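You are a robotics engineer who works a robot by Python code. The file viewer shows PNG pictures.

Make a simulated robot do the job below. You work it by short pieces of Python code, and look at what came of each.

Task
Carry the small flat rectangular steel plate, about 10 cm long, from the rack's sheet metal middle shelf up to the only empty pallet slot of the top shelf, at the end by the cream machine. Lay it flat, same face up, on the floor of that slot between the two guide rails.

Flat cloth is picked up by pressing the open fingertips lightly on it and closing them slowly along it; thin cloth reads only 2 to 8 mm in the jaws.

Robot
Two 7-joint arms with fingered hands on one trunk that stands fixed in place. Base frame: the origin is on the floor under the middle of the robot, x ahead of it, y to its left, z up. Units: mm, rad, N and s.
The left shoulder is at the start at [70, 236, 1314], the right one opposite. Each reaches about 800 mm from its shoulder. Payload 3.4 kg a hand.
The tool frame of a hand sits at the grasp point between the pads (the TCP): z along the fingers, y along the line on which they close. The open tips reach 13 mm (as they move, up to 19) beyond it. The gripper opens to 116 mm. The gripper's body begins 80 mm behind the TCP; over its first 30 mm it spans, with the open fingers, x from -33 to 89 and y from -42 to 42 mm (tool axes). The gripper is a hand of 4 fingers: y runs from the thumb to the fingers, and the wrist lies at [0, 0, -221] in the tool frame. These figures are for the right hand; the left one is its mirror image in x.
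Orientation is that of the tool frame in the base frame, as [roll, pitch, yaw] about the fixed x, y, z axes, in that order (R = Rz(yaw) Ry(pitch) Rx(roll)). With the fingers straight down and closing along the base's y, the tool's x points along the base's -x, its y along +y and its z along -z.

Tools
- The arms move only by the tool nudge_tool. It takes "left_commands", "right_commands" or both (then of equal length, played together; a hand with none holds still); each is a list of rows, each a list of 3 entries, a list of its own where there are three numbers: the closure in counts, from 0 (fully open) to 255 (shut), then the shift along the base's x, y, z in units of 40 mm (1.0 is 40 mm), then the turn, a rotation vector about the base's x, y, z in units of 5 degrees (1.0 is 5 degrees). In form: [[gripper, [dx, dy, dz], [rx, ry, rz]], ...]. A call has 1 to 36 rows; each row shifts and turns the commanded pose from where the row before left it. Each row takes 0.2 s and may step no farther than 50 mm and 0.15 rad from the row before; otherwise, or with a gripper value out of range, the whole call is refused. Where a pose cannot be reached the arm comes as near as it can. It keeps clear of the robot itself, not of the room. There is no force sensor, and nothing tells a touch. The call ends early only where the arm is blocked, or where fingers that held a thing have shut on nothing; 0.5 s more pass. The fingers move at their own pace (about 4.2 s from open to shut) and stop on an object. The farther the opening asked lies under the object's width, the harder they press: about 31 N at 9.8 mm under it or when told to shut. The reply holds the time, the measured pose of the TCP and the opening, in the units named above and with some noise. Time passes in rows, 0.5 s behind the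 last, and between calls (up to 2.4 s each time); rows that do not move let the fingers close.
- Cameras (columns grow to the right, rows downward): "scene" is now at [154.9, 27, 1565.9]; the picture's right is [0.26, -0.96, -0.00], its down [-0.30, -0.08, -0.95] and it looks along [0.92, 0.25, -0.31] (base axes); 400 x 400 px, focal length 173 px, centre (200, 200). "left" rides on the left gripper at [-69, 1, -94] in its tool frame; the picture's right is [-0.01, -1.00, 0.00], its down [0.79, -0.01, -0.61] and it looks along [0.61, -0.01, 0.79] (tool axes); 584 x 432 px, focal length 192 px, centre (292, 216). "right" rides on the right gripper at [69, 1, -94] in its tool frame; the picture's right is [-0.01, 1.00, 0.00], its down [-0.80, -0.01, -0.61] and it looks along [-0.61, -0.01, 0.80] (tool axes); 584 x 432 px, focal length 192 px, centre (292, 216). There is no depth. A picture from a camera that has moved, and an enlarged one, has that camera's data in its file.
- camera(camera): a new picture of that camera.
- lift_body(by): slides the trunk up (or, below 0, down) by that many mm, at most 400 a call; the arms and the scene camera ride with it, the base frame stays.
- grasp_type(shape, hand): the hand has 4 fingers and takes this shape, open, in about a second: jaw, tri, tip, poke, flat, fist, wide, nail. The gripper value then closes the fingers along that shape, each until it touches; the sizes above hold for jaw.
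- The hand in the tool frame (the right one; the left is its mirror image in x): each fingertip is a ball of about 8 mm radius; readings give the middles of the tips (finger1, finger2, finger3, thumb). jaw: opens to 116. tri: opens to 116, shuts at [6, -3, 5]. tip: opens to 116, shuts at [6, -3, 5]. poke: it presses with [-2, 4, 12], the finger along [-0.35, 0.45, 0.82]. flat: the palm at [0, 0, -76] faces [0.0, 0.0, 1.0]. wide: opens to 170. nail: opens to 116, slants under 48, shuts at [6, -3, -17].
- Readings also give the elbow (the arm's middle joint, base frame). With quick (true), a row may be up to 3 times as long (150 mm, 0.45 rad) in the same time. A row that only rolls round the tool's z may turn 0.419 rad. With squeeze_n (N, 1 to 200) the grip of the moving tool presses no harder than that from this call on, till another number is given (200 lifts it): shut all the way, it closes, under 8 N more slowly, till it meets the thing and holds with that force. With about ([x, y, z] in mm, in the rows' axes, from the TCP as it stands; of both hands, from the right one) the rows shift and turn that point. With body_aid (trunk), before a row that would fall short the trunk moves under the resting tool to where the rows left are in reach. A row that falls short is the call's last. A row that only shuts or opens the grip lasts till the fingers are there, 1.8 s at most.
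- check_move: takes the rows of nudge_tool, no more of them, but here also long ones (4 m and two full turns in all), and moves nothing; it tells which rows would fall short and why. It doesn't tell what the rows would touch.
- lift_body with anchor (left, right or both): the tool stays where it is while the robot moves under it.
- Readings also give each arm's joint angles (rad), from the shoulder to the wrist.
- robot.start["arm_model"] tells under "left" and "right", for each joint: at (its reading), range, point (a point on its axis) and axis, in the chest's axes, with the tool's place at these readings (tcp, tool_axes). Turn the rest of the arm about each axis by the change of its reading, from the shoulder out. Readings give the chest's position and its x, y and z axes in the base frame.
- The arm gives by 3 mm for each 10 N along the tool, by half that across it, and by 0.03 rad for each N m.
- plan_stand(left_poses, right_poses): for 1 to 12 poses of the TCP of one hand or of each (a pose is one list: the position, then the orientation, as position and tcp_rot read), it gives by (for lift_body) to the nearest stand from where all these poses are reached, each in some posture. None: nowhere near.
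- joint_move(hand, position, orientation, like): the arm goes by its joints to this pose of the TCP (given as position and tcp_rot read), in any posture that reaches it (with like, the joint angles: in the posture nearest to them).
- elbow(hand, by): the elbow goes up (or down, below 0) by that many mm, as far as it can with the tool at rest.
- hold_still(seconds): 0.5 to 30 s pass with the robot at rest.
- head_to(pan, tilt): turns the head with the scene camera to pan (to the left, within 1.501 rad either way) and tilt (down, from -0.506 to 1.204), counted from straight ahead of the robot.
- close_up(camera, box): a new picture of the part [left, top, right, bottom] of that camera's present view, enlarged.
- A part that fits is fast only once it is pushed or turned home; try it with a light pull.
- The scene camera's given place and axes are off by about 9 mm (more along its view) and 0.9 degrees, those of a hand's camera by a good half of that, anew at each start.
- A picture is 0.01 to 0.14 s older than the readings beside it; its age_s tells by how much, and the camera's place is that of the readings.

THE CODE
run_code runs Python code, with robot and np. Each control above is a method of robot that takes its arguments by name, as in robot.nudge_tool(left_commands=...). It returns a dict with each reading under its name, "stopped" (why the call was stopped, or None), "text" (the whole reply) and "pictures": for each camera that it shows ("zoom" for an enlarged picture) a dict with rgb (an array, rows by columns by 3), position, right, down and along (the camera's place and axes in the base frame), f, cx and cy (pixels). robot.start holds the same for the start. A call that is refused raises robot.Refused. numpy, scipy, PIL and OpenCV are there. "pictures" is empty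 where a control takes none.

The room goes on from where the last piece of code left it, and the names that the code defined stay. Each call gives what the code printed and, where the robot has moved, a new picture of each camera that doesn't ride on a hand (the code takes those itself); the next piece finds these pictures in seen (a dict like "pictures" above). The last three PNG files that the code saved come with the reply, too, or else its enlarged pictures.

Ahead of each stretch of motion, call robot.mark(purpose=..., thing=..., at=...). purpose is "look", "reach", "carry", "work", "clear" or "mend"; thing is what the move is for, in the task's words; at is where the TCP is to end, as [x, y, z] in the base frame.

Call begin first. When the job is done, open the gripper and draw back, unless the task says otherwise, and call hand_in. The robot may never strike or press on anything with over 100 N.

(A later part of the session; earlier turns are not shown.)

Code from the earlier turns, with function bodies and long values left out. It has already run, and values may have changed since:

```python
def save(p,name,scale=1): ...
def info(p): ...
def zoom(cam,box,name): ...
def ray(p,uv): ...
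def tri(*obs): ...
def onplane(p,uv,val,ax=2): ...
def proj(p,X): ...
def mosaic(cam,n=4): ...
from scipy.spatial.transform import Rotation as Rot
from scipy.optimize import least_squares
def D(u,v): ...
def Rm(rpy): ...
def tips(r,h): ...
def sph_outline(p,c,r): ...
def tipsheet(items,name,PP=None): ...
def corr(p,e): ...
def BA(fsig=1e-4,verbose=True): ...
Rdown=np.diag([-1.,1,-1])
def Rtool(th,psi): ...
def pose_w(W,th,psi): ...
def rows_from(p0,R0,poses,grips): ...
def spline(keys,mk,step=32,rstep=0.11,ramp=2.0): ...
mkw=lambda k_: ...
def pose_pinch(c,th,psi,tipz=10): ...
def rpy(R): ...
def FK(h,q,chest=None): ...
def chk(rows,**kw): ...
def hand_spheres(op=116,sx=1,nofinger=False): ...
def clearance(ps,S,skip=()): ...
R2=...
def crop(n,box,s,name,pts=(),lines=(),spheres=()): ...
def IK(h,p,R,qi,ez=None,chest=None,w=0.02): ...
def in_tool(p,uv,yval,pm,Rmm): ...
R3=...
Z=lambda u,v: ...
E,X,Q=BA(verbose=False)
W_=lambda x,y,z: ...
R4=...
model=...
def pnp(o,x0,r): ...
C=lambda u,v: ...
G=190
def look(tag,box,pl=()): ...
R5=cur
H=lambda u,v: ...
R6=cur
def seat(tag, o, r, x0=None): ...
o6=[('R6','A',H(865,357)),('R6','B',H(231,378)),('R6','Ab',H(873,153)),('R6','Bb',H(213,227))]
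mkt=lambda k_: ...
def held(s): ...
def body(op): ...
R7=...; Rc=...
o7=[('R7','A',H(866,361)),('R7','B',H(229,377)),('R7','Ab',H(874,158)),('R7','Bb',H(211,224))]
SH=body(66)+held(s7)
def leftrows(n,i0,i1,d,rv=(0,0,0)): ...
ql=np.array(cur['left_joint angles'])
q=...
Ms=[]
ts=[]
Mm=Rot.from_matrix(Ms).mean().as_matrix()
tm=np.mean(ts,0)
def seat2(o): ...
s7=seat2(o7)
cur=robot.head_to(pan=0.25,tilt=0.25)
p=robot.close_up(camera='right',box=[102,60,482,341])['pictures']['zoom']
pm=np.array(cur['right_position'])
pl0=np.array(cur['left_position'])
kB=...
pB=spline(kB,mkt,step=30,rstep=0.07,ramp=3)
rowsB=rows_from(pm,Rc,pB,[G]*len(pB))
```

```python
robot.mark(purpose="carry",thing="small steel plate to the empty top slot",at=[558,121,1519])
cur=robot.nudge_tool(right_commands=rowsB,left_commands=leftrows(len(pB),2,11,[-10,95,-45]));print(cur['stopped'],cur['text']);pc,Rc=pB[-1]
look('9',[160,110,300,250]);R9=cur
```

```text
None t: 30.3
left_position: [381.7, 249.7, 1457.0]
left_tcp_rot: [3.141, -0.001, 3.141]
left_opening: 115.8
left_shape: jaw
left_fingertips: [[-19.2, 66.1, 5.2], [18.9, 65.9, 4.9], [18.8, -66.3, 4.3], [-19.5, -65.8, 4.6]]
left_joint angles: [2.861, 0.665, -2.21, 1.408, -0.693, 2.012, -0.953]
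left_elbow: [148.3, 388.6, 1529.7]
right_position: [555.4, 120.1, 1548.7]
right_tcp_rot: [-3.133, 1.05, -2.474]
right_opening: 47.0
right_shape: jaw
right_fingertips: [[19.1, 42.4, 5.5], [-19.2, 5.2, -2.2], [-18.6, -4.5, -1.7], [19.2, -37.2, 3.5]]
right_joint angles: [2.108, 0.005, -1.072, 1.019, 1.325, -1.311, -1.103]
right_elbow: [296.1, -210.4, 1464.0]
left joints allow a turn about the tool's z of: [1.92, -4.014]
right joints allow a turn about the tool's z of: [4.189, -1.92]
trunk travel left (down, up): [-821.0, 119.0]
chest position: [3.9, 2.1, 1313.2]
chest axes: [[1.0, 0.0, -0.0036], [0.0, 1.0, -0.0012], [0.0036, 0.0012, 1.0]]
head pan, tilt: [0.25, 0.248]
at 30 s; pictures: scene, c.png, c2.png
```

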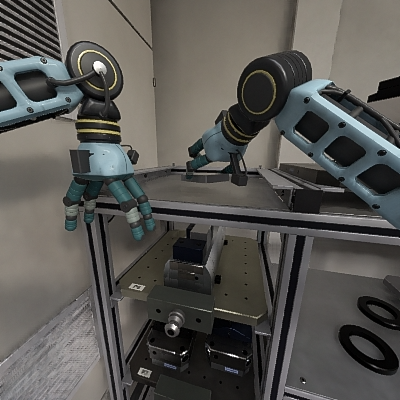

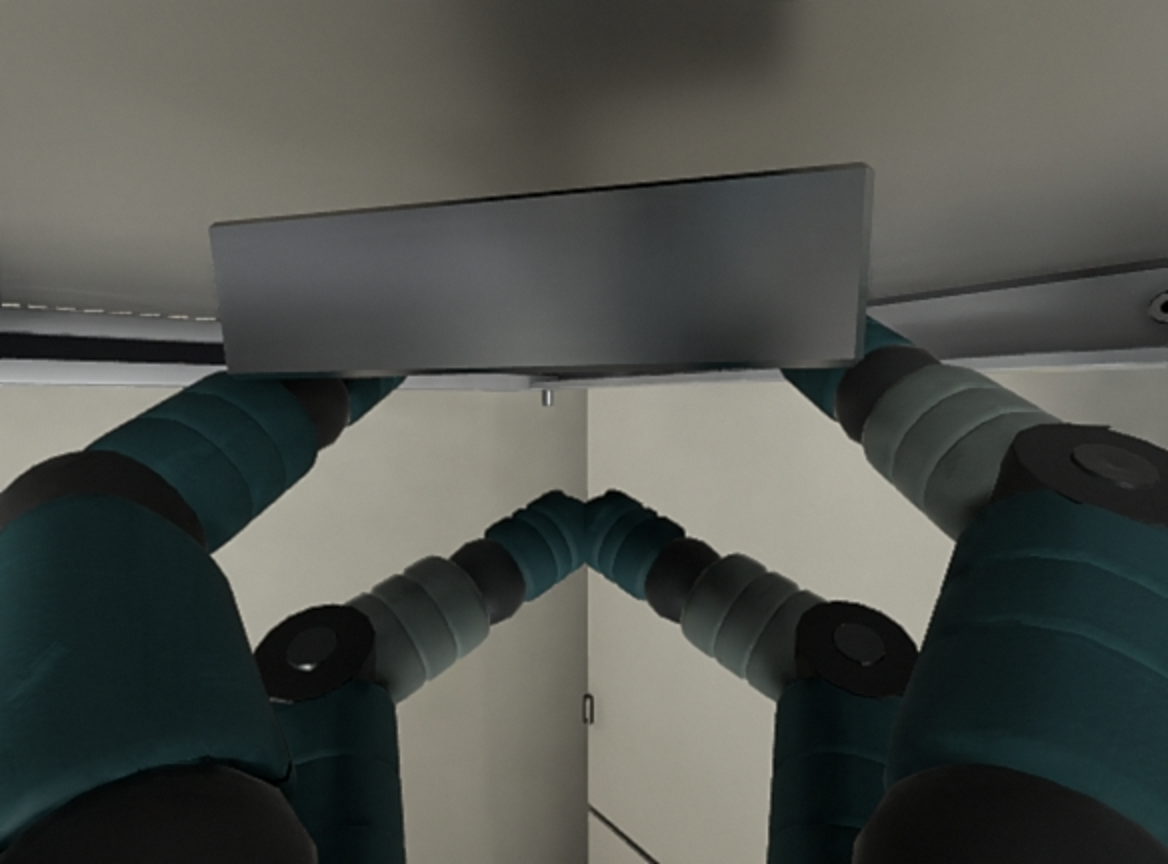

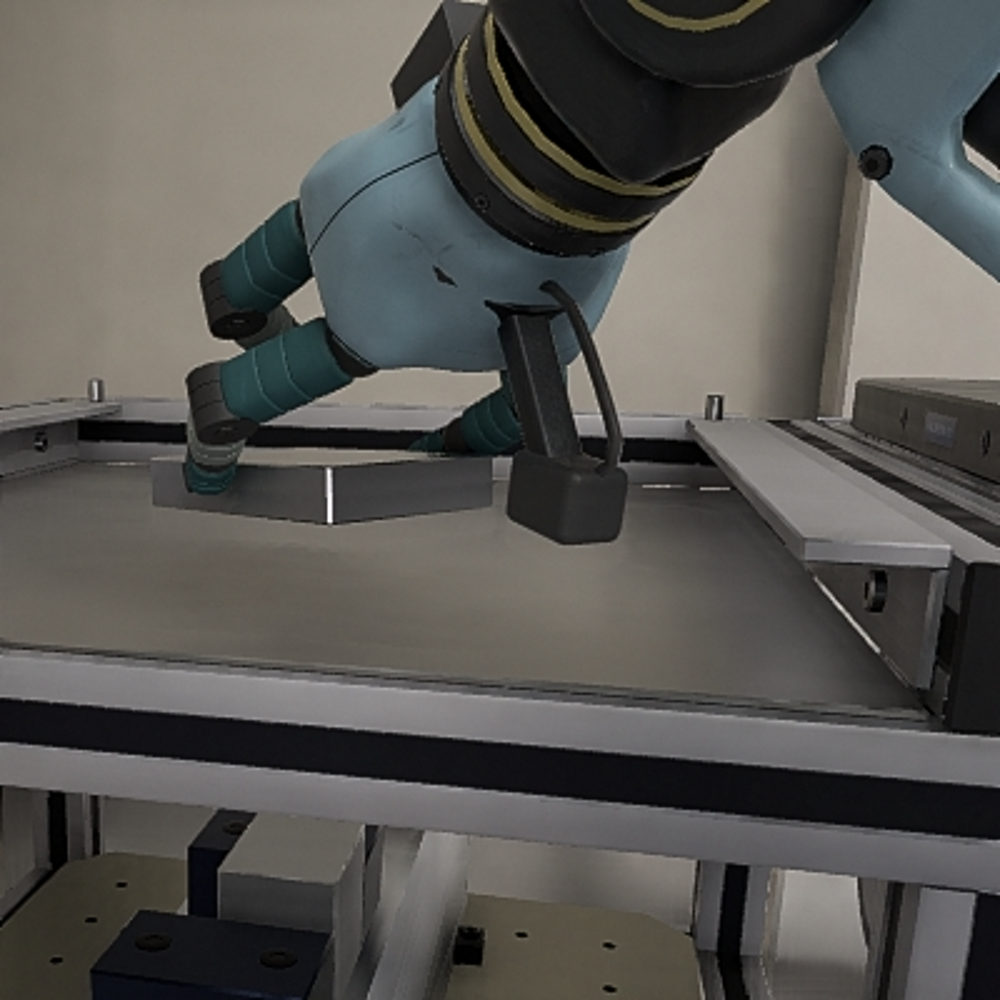

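```python
o9=[('R9','A',H(861,365)),('R9','B',H(227,377)),('R9','Ab',H(871,161)),('R9','Bb',H(208,222))]
s9=seat2(o9)
S=lambda u,v:(u/2.5,v/2.5)
print('Ab',tri((Q['R9'],H(871,161)),(Q['zs9'],S(331,526))),'Bb',tri((Q['R9'],H(208,222)),(Q['zs9'],S(492,508))),'A',tri((Q['R9'],H(861,365)),(Q['zs9'],S(329,466))))
print('sheet front edge',onplane(Q['zs9'],S(500,679),453,0),'beam edge',onplane(Q['zs9'],S(500,692),449.5,0),'rail foot',onplane(Q['zs9'],S(880,652),-49,1),onplane(Q['zs9'],S(30,472),349,1),'back',onplane(Q['zs9'],S(690,487),890,0))
print('hand cam: rail foot',onplane(Q['R9'],H(1100,268),349,1),'back',onplane(Q['R9'],H(60,307),890,0))
pm=np.array(cur['right_position']);F=Rm(cur['right_tcp_rot'])@Rtool(60,0).T;Rp=Rot.from_euler('xyz',s9[3:],degrees=True).as_matrix()
print({m:np.round(pm+F@(s9[:3]+Rp@model[m]),1).tolist() for m in ['Ab','Bb','Cb','Db']})
```

```text
R9 [ -3.15   2.73 -23.73   0.12   2.58  13.04]
Ab (array([ 494.3,  103.4, 1518.6]), [0.1, 0.1]) Bb (array([ 554.4,   61. , 1517.5]), [0.8, 0.8]) A (array([ 494.8,  104.5, 1535.9]), [0.1, 0.1])
sheet front edge [ 453.    49.9 1488.1] beam edge [ 449.5   49.5 1485.6] rail foot [ 499.9  -49.  1491.1] [ 814.6  349.  1489.8] back [ 890.   -25.7 1489. ]
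hand cam: rail foot [ 532.3  349.  1489.8] back [ 890.    26.8 1488.1]
{'Ab': [493.5, 102.8, 1518.6], 'Bb': [546.0, 60.1, 1518.8], 'Cb': [608.8, 137.2, 1514.5], 'Db': [556.3, 179.9, 1514.3]}
at 30 s; pictures: none, as the robot has not moved
```

```python
fr=np.cumsum([7,9,7,4,2.6]);fr/=fr[-1]
pD=[(pm+np.array([2,1,-29.6])*s,Rtool(60+1.5*min(1,s*1.3),38)) for s in fr]
cur=robot.nudge_tool(right_commands=rows_from(pm,Rc,pD,[G]*5));print(cur['stopped'],cur['right_position'],cur['right_tcp_rot'],cur['right_fingertips'],pD[-1][0]);pc,Rc=pD[-1]
look('10',[160,130,270,240]);R10=cur
```

```text
None [557.5, 120.9, 1520.7] [3.138, 1.072, -2.486] [[19.1, 42.4, 5.5], [-19.2, 5.2, -2.2], [-18.6, -4.5, -1.7], [19.2, -37.2, 3.5]] [ 557.4  121.1 1519.1]
at 32 s; pictures: scene, c.png, c2.png
```

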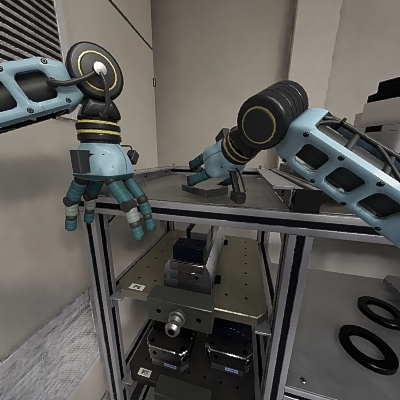

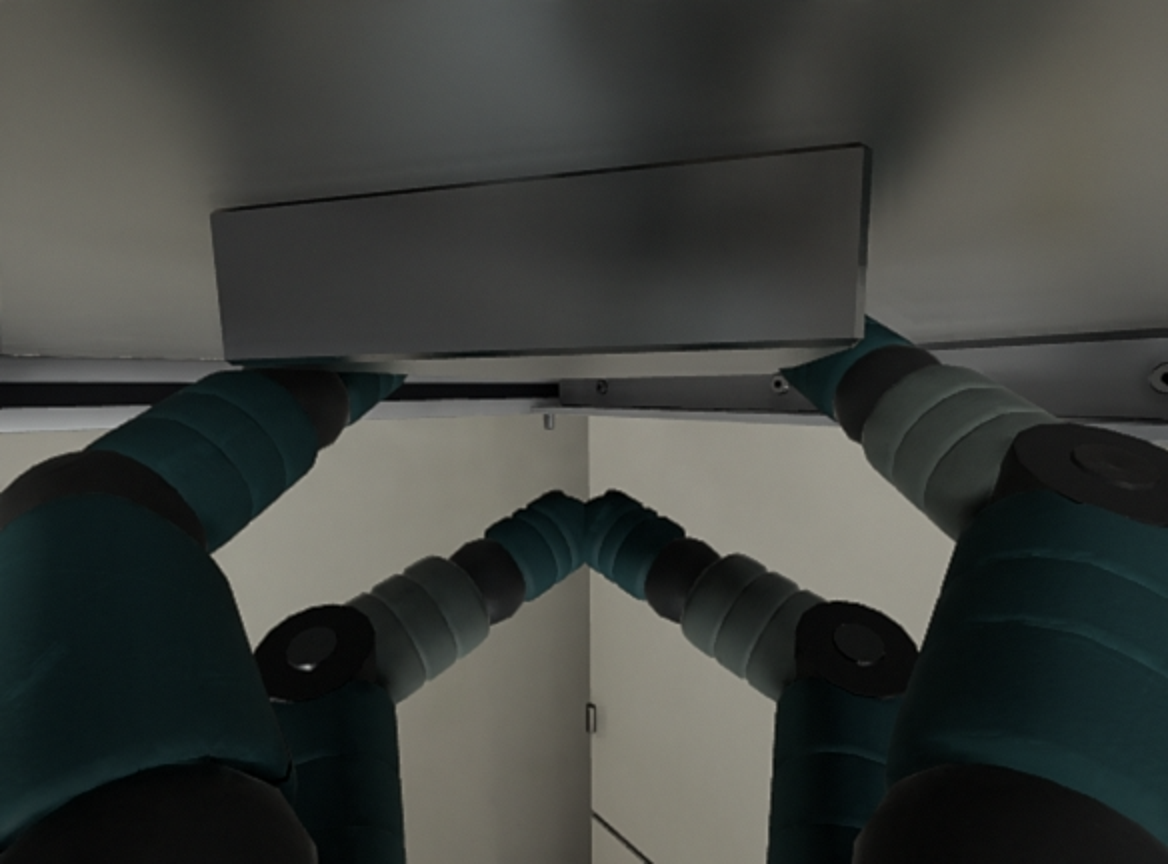

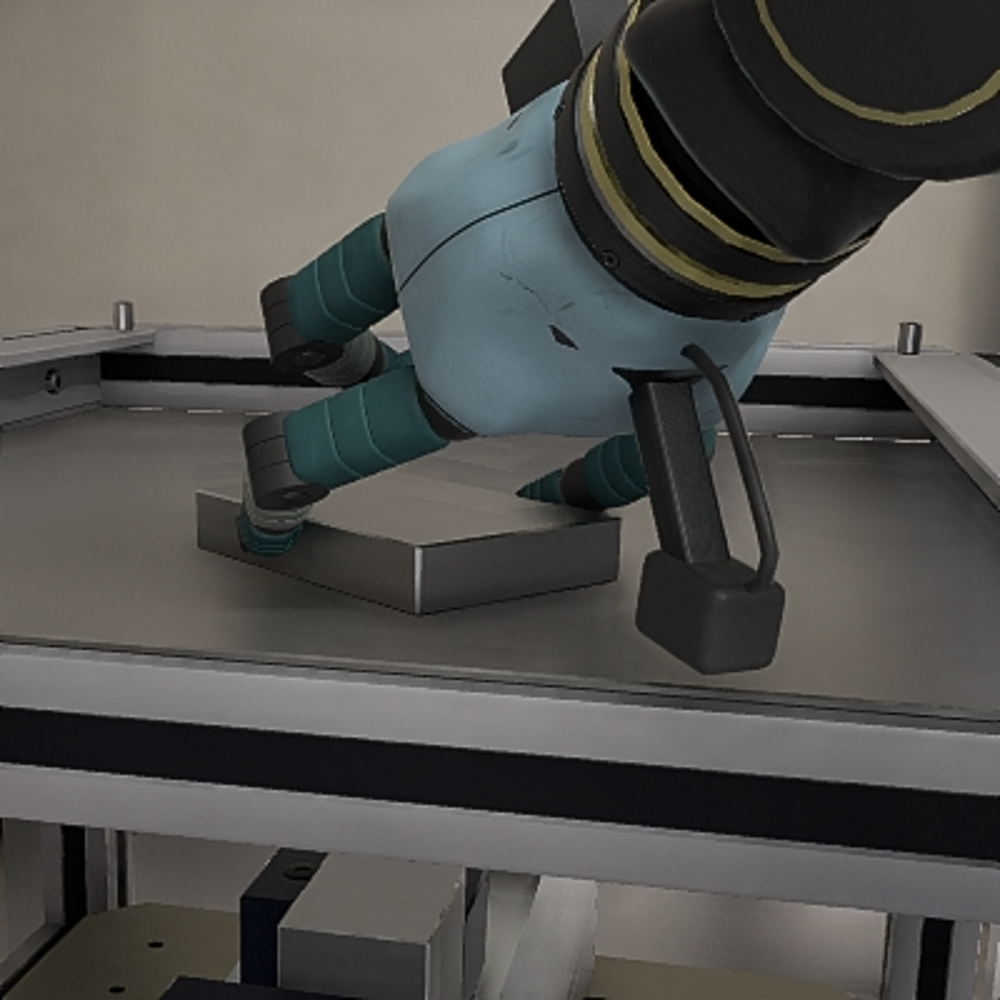

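```python
robot.mark(purpose="clear",thing="small steel plate in the top slot",at=[440,30,1585])
cur=robot.nudge_tool(right_commands=[[40,[0,0,0],[0,0,0]]]);print(cur['stopped'],cur['t'],cur['right_opening'],cur['right_fingertips'])
ft=np.array(cur['right_fingertips']);pm=np.array(cur['right_position'])
pE=spline([[*pm,61.5,38],[*(pm+[-12,-10,30]),60,38],[440,30,1585,58,38]],mkt,step=30)
rows=rows_from(pm,Rc,pE,[0]*len(pE));c=chk(rows);print(c,clearance(pE,body(116)))
if ft[0,1]-ft[3,1]>96 and c.startswith('OK'):
    cur=robot.nudge_tool(right_commands=rows);print(cur['stopped'],cur['text'])
look('11',[60,60,340,340])
```

```text
None 34.0 97.0 [[18.5, 57.8, 5.0], [-19.1, 56.7, 4.5], [-19.4, -56.4, 5.8], [18.3, -57.2, 3.6]]
OK every row is in reach {'top': (15, 0, [76, 0, -116]), 'pallet': (44, 7, [19, -58, -36]), 'prof': (30, 6, [19.0, -66.0, 5.0])}
None t: 36.1
left_position: [379.5, 249.5, 1456.5]
left_tcp_rot: [3.141, -0.001, 3.141]
left_opening: 115.8
left_shape: jaw
left_fingertips: [[-19.2, 66.1, 5.2], [18.9, 65.9, 4.9], [18.8, -66.3, 4.3], [-19.5, -65.8, 4.6]]
left_joint angles: [2.857, 0.663, -2.21, 1.405, -0.693, 2.011, -0.953]
left_elbow: [149.8, 387.1, 1528.5]
right_position: [440.7, 29.0, 1584.5]
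right_tcp_rot: [-3.141, 1.016, -2.481]
right_opening: 115.9
right_shape: jaw
right_fingertips: [[19.5, 65.9, 4.3], [-19.3, 65.9, 5.5], [-19.1, -66.8, 4.4], [17.9, -66.3, 4.7]]
right_joint angles: [2.171, 0.304, -0.927, 1.457, 1.478, -1.588, -0.923]
right_elbow: [280.6, -297.9, 1480.9]
right joints allow a turn about the tool's z of: [4.014, -1.92]
trunk travel left (down, up): [-821.0, 119.0]
chest position: [3.4, 1.0, 1314.0]
chest axes: [[1.0, 0.0, -0.0022], [0.0, 1.0, -0.0007], [0.0022, 0.0007, 1.0]]
head pan, tilt: [0.25, 0.248]
at 36 s; pictures: scene, c.png, c2.png
```

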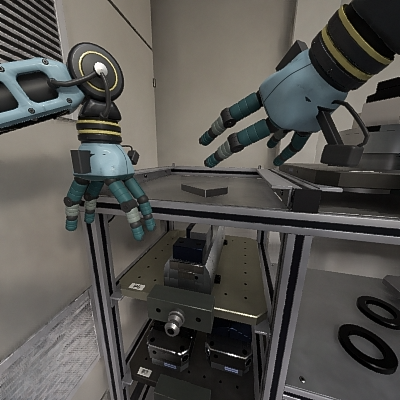

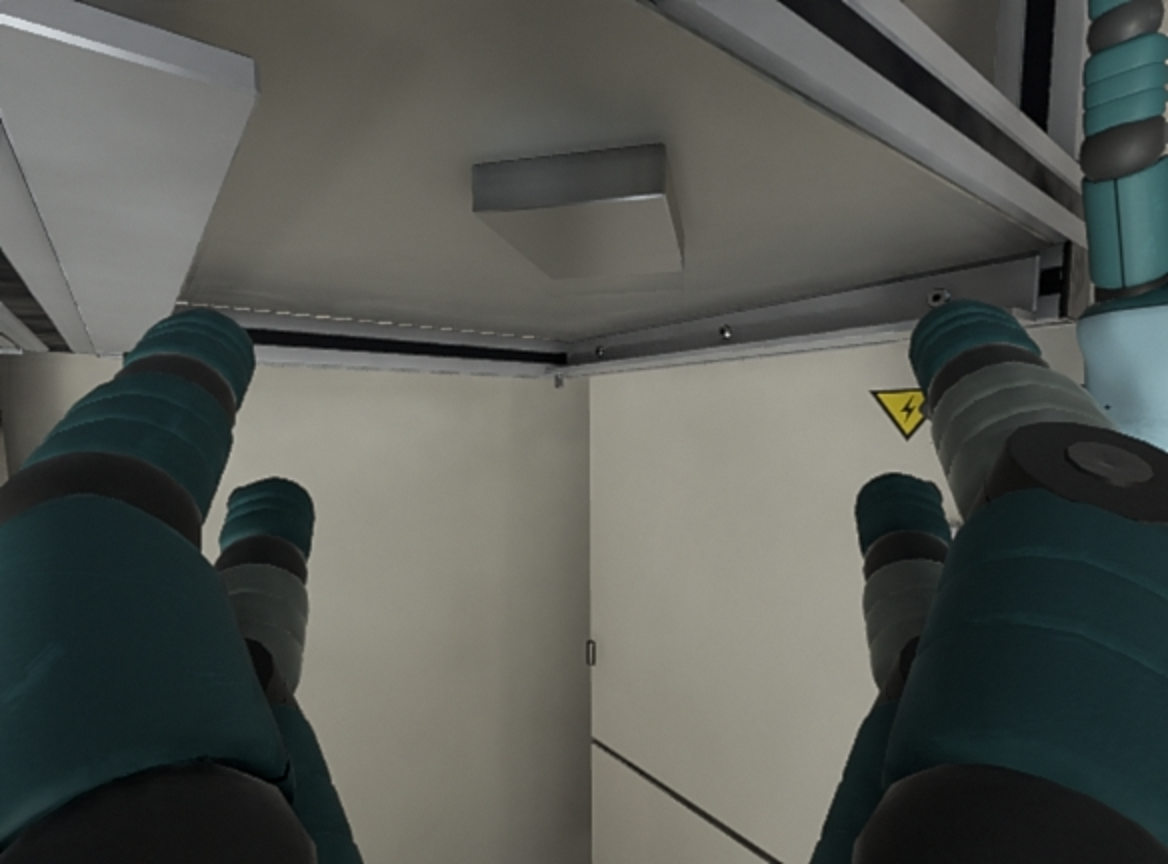

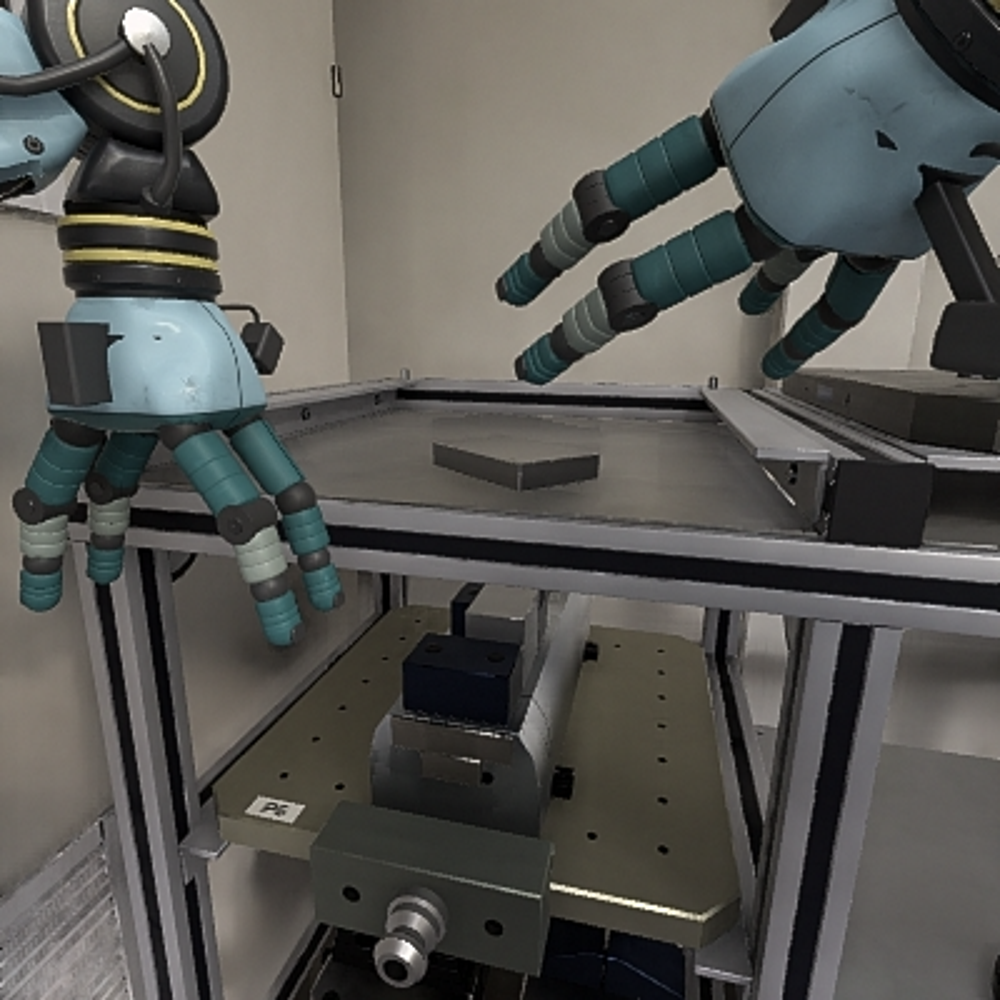

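```python
for m,a,b in [('A',(666,195),(519,463)),('B',(472,211),(599,454)),('D',(684,271),(432,442)),('Ab',(665,142),(519,491))]:print(m,tri((Q['R11'],H(*a)),(Q['zs11'],S(*b))))
z=robot.close_up(camera='scene',box=[280,270,400,390])['pictures']['zoom'];Q['zs12']=corr(z,E[0])
r1=[onplane(Q['R0'],D(*uv),1105) for uv in [(900,757),(1086,760),(988,684),(1000,838),(780,925),(933,925),(850,869),(868,981)]]
crop('zs12',(0,0,400,400),2,'c2.png',pts=r1)
```

```text
A (array([ 494. ,  104.5, 1504.6]), [1.1, 1.1])
B (array([ 547.6,   62.1, 1503.4]), [1.1, 1.1])
D (array([ 559.2,  182.5, 1503.9]), [0.5, 0.5])
Ab (array([ 494.3,  104.2, 1487.9]), [0.8, 0.8])
at 36 s; pictures: c2.png
```

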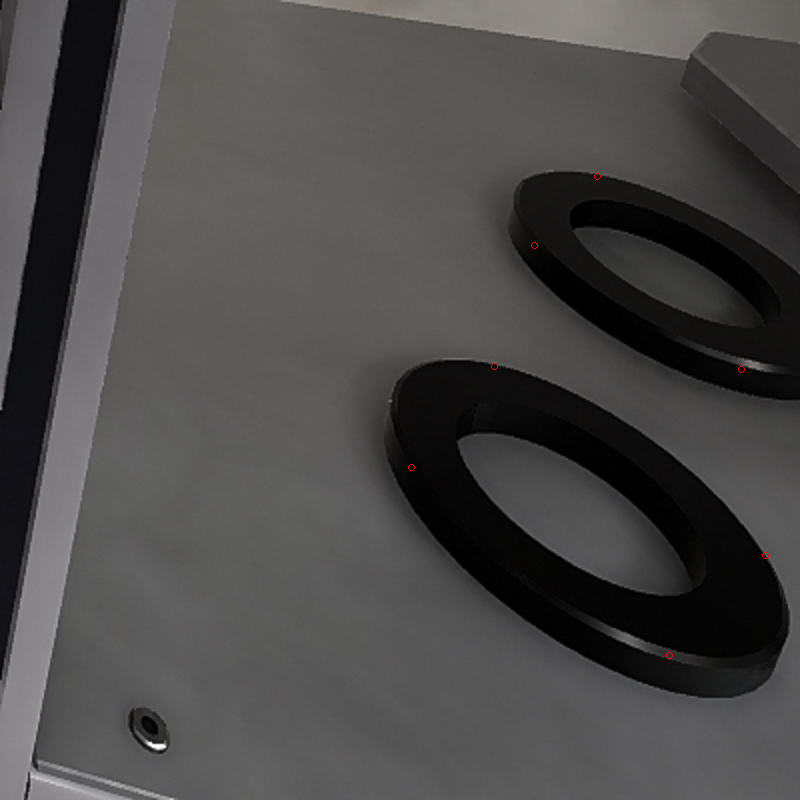

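Request:
hand_in()

```text
Handed in.
```

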